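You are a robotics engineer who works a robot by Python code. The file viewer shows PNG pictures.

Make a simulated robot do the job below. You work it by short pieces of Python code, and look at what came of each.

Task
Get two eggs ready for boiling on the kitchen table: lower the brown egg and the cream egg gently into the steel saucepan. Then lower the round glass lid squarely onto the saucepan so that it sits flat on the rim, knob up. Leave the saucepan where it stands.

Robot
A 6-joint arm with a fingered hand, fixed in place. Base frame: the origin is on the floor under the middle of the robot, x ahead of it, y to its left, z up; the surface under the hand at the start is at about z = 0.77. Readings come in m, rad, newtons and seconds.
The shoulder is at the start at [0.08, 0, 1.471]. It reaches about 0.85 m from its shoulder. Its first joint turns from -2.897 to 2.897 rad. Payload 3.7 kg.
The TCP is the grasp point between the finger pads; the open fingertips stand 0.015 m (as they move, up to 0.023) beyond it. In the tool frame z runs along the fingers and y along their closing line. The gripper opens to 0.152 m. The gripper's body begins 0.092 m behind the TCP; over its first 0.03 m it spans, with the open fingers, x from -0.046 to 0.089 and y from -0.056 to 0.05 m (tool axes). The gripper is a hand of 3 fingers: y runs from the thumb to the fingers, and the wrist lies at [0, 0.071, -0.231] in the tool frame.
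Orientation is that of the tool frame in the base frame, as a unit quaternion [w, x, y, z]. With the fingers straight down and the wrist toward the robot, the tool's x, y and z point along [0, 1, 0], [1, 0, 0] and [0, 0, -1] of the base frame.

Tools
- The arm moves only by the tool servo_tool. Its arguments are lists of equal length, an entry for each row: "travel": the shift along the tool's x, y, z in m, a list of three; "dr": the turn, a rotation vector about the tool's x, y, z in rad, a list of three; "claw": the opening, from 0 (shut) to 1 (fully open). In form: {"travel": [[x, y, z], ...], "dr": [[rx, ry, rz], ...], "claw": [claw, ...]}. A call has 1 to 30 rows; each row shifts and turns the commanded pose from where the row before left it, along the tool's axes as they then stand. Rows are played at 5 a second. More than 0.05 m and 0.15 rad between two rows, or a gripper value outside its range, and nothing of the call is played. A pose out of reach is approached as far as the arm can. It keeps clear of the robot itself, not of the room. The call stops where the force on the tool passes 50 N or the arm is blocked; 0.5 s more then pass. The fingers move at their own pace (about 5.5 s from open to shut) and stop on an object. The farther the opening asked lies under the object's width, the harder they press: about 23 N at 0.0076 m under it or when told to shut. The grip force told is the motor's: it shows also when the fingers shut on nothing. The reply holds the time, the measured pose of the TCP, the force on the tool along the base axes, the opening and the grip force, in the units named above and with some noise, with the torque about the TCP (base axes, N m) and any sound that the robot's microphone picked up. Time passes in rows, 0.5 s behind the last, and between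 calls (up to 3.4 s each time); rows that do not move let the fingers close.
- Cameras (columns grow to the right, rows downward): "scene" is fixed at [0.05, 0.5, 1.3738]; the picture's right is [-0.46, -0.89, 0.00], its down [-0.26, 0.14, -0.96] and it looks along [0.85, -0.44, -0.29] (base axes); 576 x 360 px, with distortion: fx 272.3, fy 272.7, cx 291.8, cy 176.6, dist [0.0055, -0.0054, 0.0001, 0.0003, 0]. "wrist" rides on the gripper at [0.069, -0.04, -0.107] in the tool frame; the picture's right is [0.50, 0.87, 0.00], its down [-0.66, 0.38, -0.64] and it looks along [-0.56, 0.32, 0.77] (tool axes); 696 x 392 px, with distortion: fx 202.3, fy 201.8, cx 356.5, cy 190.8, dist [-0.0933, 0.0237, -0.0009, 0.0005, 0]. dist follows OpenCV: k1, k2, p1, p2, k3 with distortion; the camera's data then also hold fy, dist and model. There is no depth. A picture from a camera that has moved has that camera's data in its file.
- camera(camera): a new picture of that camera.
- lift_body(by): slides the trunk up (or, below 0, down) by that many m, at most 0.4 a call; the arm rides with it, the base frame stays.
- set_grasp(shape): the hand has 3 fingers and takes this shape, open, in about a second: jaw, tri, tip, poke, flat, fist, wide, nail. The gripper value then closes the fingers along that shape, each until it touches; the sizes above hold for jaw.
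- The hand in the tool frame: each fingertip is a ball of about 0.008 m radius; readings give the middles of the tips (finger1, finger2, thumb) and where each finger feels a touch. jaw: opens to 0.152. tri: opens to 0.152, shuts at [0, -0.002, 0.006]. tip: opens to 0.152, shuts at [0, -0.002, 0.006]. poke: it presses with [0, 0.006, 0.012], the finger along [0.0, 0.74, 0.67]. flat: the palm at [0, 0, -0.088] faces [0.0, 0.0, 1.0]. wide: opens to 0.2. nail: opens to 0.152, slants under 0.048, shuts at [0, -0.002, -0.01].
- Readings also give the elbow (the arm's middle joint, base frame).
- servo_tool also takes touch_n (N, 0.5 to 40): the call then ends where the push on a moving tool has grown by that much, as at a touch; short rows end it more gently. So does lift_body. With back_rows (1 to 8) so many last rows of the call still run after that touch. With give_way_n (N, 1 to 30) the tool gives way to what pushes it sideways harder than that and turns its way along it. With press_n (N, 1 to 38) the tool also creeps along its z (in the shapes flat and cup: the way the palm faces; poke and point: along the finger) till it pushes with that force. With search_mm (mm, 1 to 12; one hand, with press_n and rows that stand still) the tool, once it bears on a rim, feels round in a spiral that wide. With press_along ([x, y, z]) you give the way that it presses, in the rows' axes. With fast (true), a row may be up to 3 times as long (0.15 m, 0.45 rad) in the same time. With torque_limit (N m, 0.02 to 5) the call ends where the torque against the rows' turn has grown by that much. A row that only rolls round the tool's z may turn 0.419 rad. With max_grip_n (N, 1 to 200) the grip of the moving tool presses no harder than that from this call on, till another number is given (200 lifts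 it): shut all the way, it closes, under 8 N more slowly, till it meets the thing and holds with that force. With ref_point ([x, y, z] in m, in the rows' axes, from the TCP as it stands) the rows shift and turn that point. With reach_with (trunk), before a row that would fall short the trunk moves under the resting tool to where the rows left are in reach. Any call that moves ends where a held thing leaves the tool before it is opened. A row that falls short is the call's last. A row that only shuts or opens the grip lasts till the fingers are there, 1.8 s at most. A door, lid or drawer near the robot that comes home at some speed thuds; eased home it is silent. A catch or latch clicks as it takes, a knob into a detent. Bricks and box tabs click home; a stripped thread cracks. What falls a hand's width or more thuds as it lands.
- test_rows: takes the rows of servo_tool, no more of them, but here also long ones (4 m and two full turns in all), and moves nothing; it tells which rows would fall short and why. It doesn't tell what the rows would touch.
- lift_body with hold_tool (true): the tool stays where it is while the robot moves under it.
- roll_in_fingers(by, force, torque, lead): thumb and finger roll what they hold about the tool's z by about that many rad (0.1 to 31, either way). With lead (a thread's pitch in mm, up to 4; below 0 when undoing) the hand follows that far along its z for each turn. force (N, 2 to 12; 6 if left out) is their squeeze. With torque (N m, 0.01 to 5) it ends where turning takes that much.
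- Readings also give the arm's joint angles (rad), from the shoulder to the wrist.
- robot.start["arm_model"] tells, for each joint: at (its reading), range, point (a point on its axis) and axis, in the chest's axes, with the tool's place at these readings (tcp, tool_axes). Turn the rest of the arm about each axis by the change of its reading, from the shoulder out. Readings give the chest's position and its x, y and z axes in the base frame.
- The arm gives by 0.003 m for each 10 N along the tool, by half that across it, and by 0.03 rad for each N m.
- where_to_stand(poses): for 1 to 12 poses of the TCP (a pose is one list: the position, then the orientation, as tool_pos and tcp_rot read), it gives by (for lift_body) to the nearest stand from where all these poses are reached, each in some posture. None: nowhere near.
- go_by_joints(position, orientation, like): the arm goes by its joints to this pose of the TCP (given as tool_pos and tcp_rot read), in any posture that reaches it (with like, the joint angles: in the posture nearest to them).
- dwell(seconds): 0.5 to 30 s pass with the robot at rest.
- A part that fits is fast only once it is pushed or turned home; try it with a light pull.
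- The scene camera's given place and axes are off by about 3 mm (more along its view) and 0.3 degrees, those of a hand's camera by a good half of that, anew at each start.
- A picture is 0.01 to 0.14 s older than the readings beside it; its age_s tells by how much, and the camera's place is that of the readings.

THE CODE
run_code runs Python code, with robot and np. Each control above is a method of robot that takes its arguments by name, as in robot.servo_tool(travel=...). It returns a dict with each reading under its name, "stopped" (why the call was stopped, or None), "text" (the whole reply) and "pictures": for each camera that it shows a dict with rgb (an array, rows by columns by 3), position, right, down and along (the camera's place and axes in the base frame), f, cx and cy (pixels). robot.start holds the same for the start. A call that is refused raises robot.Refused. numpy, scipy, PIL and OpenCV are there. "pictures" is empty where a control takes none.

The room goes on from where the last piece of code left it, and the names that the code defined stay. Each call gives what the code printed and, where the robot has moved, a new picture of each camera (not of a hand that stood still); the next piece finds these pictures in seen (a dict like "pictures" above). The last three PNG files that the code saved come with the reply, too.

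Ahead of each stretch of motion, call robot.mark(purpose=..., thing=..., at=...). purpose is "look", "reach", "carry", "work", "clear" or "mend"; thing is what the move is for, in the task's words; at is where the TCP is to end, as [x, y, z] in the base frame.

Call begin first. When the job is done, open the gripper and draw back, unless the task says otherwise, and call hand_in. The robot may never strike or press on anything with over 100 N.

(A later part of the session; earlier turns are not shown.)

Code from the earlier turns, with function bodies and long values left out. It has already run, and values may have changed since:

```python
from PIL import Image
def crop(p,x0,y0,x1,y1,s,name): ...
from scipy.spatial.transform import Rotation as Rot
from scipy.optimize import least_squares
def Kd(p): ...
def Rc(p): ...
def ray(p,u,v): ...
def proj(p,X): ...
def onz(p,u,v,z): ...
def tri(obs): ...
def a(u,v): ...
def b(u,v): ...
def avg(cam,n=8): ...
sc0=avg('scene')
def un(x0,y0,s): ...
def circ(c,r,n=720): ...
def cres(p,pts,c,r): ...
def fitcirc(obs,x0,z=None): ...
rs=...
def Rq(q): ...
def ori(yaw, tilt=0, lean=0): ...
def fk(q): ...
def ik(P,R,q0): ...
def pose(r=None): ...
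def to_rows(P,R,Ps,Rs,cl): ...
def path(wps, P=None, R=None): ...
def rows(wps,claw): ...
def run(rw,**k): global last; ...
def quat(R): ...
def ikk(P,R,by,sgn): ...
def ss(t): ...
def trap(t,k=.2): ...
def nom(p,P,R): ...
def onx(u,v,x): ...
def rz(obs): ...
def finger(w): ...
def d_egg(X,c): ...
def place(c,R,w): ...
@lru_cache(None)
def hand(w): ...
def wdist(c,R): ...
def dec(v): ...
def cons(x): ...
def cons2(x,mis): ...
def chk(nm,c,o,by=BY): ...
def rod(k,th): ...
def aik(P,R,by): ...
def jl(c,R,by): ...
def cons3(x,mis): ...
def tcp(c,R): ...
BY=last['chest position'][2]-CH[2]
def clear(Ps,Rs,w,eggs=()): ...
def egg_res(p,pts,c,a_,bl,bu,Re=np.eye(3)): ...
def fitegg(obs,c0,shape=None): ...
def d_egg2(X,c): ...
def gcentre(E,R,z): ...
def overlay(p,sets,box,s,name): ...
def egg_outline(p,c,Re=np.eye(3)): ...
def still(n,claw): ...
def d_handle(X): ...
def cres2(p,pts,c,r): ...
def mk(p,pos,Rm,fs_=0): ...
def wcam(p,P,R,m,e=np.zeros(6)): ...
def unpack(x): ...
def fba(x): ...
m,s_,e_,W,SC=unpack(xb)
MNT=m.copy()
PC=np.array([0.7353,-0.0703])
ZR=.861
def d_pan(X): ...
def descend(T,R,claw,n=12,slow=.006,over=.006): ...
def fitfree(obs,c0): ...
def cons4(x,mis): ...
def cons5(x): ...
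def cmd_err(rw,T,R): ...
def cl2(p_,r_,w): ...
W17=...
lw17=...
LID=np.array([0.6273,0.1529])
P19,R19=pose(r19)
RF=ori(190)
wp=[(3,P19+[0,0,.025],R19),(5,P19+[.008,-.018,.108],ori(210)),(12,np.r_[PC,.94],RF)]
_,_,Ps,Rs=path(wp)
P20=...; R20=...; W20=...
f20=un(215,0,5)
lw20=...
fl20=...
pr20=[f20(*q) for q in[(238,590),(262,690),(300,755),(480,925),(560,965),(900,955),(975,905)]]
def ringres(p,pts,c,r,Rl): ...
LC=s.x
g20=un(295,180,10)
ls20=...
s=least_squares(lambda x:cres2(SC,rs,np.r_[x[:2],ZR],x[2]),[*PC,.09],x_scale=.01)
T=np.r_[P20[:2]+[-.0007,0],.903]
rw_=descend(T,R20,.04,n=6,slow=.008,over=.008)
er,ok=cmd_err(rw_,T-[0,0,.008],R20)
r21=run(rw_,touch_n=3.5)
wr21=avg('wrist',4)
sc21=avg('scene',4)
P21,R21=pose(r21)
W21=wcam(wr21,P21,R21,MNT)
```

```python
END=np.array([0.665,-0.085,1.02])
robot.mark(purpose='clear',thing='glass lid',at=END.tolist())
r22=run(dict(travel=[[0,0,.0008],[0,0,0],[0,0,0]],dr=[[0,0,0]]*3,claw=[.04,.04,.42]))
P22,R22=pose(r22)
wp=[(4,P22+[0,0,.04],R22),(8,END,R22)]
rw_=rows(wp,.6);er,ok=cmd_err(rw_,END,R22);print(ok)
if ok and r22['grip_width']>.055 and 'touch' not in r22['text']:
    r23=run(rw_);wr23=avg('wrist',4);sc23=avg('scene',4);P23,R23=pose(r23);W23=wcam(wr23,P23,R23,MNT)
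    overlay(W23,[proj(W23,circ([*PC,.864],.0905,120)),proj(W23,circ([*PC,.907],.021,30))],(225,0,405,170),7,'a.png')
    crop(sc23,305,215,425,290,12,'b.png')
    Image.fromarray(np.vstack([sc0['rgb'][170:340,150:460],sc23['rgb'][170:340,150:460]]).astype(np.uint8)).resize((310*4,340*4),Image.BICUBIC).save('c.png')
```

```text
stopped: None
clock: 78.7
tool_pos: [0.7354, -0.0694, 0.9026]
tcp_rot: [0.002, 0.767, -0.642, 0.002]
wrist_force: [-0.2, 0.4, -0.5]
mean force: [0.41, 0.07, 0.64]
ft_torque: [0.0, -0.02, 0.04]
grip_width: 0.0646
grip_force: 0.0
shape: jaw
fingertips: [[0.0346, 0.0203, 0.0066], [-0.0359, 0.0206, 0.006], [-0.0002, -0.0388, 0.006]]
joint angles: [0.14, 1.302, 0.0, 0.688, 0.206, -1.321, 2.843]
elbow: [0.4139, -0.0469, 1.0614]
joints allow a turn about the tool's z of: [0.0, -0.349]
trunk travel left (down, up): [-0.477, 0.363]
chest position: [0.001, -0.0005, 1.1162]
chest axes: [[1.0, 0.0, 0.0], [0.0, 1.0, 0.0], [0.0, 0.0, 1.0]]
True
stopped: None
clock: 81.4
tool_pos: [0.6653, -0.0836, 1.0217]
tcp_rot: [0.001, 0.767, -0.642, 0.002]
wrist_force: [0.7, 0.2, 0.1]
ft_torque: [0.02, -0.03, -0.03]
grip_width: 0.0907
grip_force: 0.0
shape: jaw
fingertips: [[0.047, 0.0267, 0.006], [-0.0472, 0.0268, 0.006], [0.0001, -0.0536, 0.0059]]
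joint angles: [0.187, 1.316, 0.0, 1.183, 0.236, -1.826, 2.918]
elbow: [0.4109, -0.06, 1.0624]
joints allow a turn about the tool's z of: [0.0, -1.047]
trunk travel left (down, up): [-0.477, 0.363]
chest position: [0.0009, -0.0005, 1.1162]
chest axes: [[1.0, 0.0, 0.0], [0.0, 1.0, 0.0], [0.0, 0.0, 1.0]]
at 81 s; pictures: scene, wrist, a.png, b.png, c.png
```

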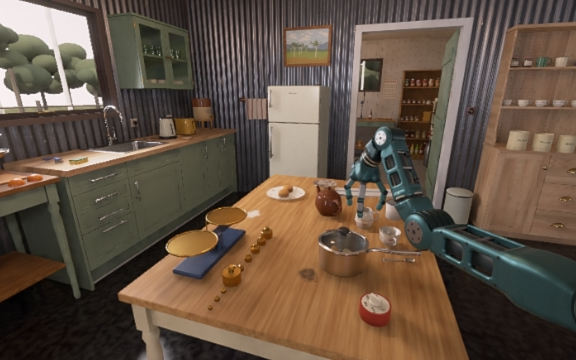

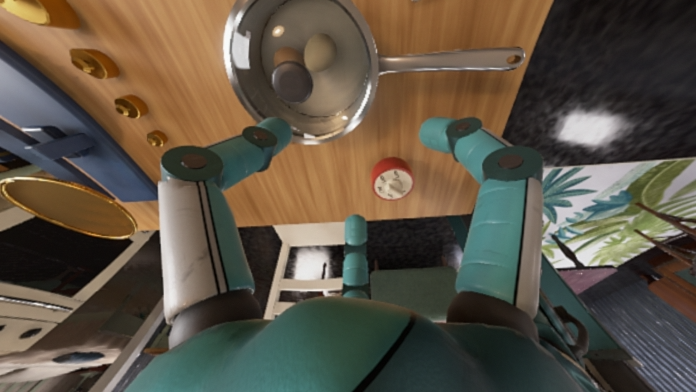

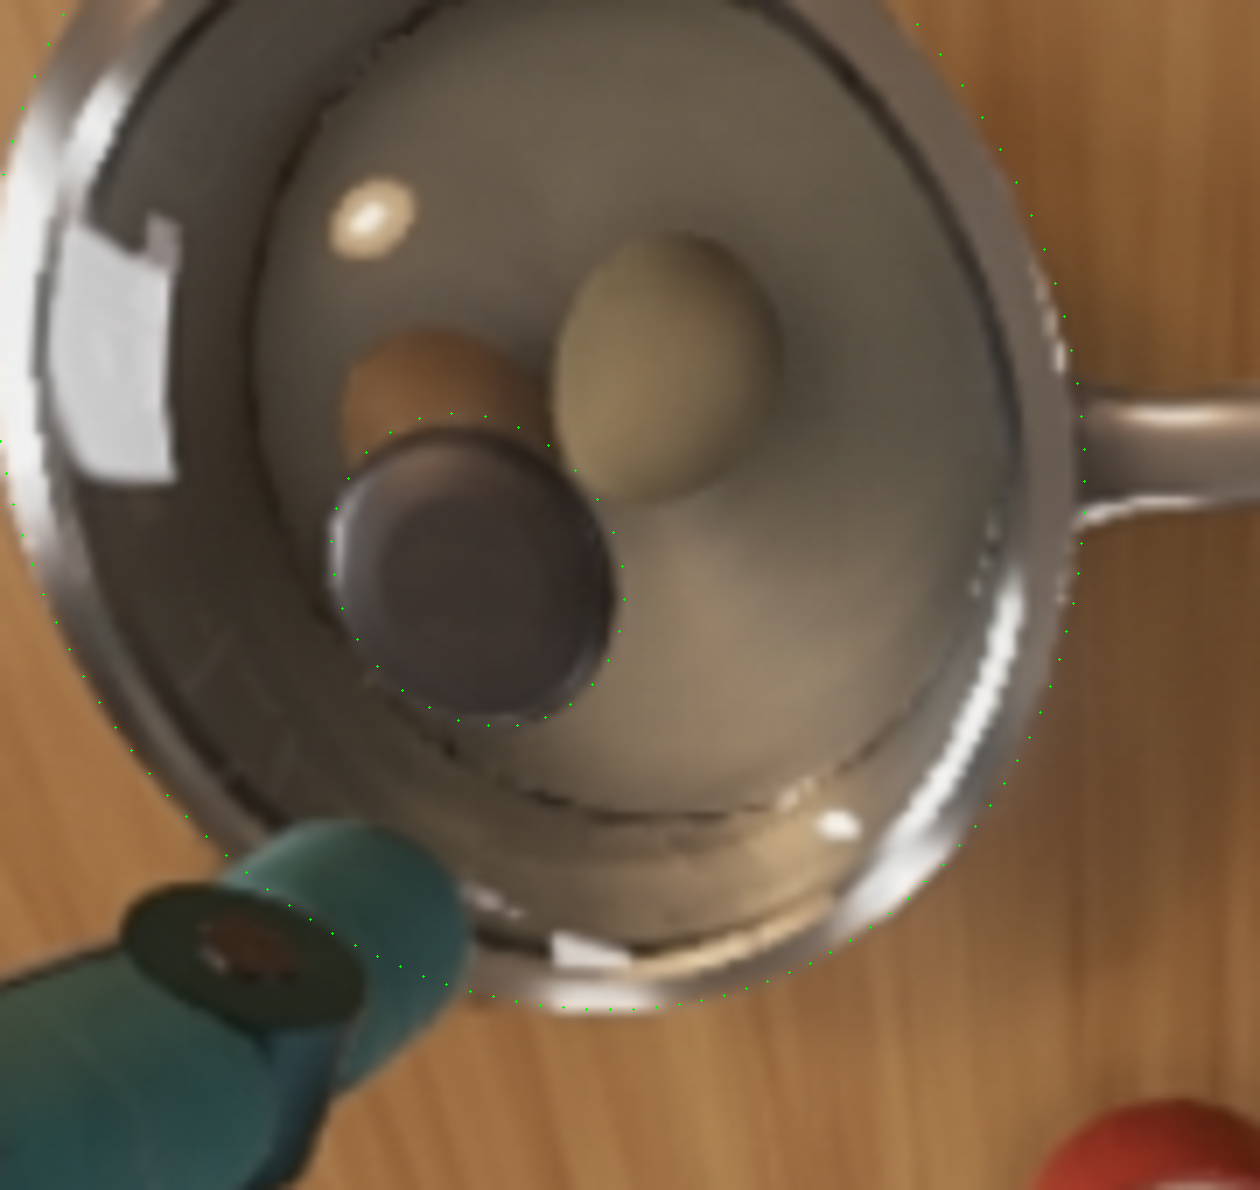

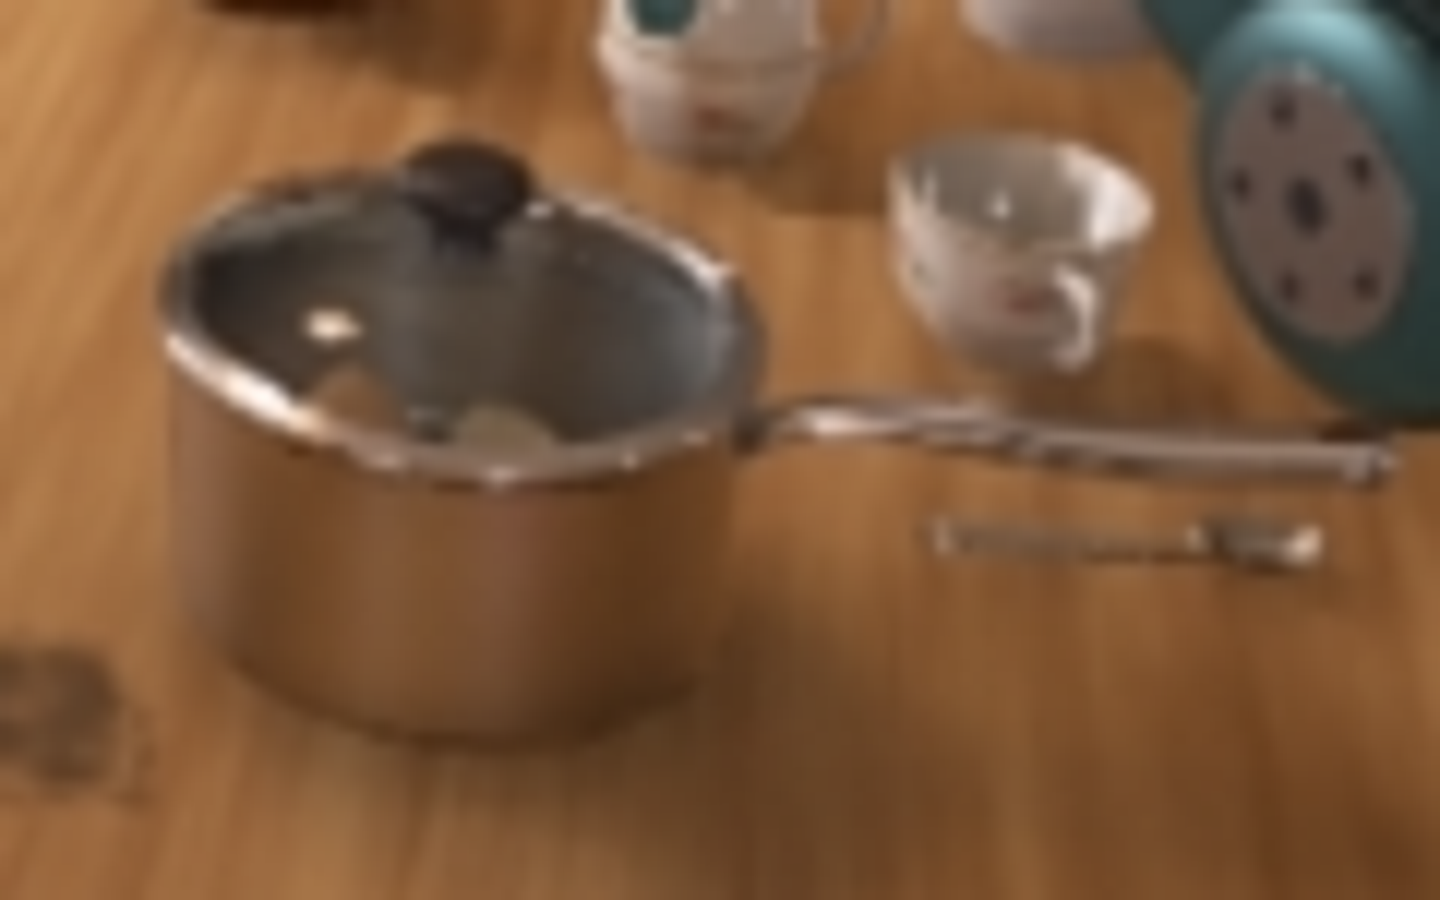

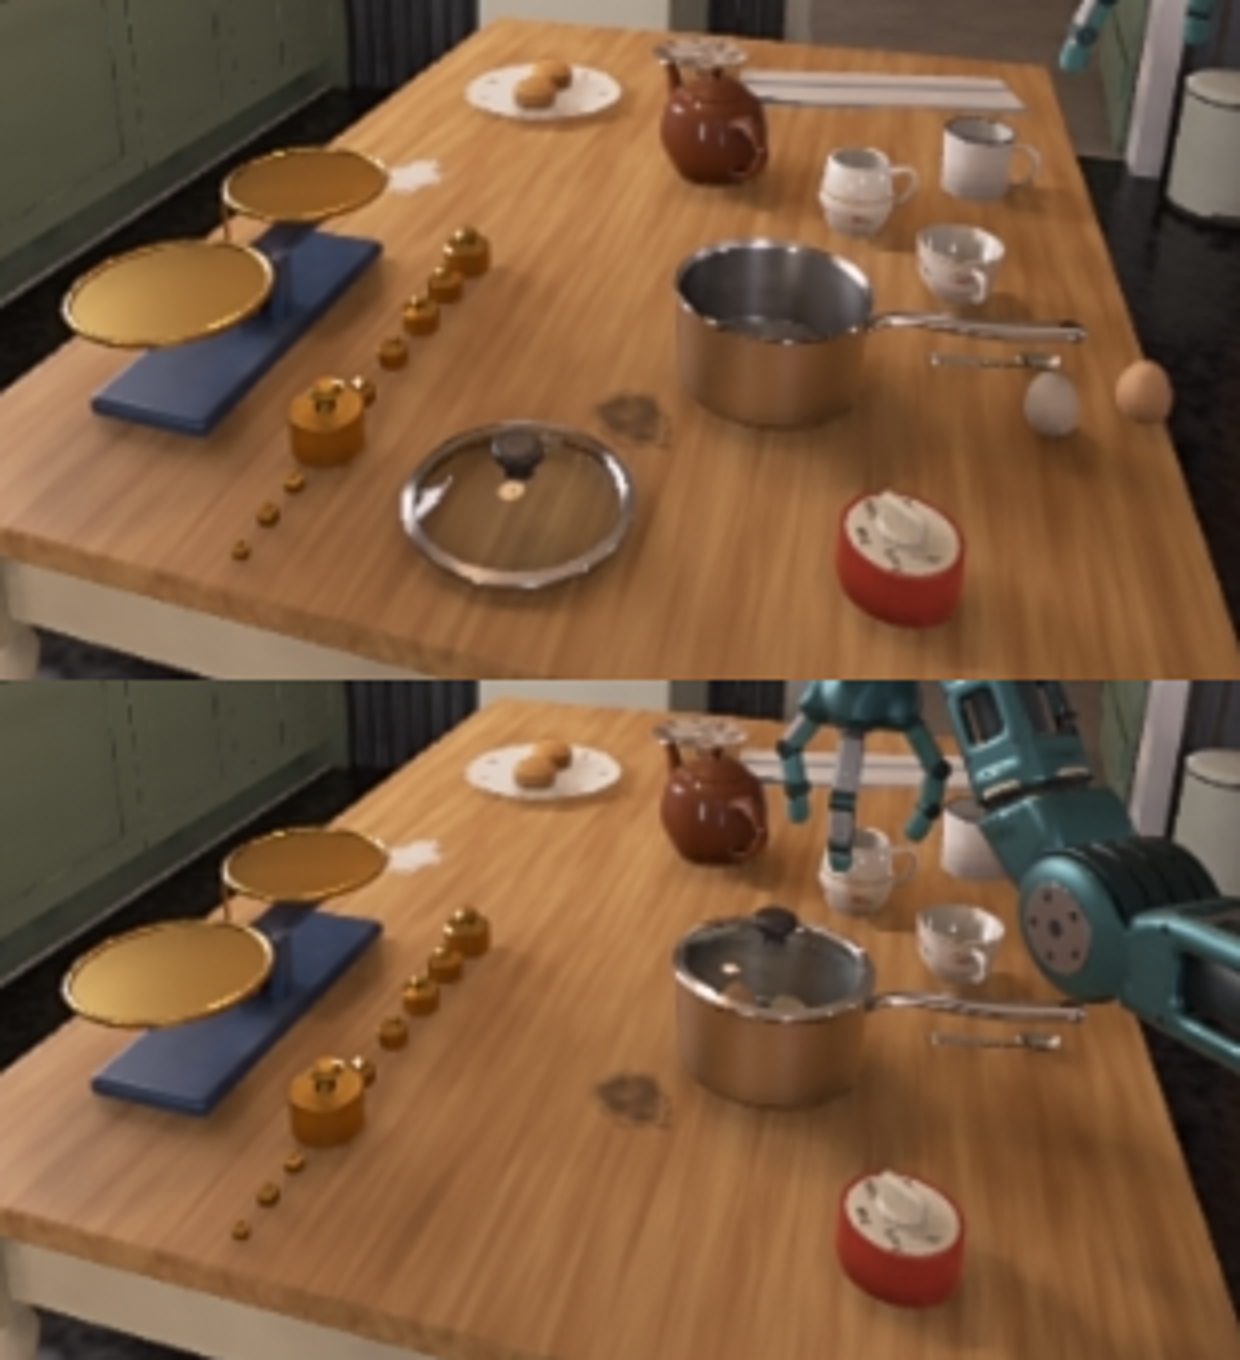

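Request:
hand_in()

```text
Handed in.
```

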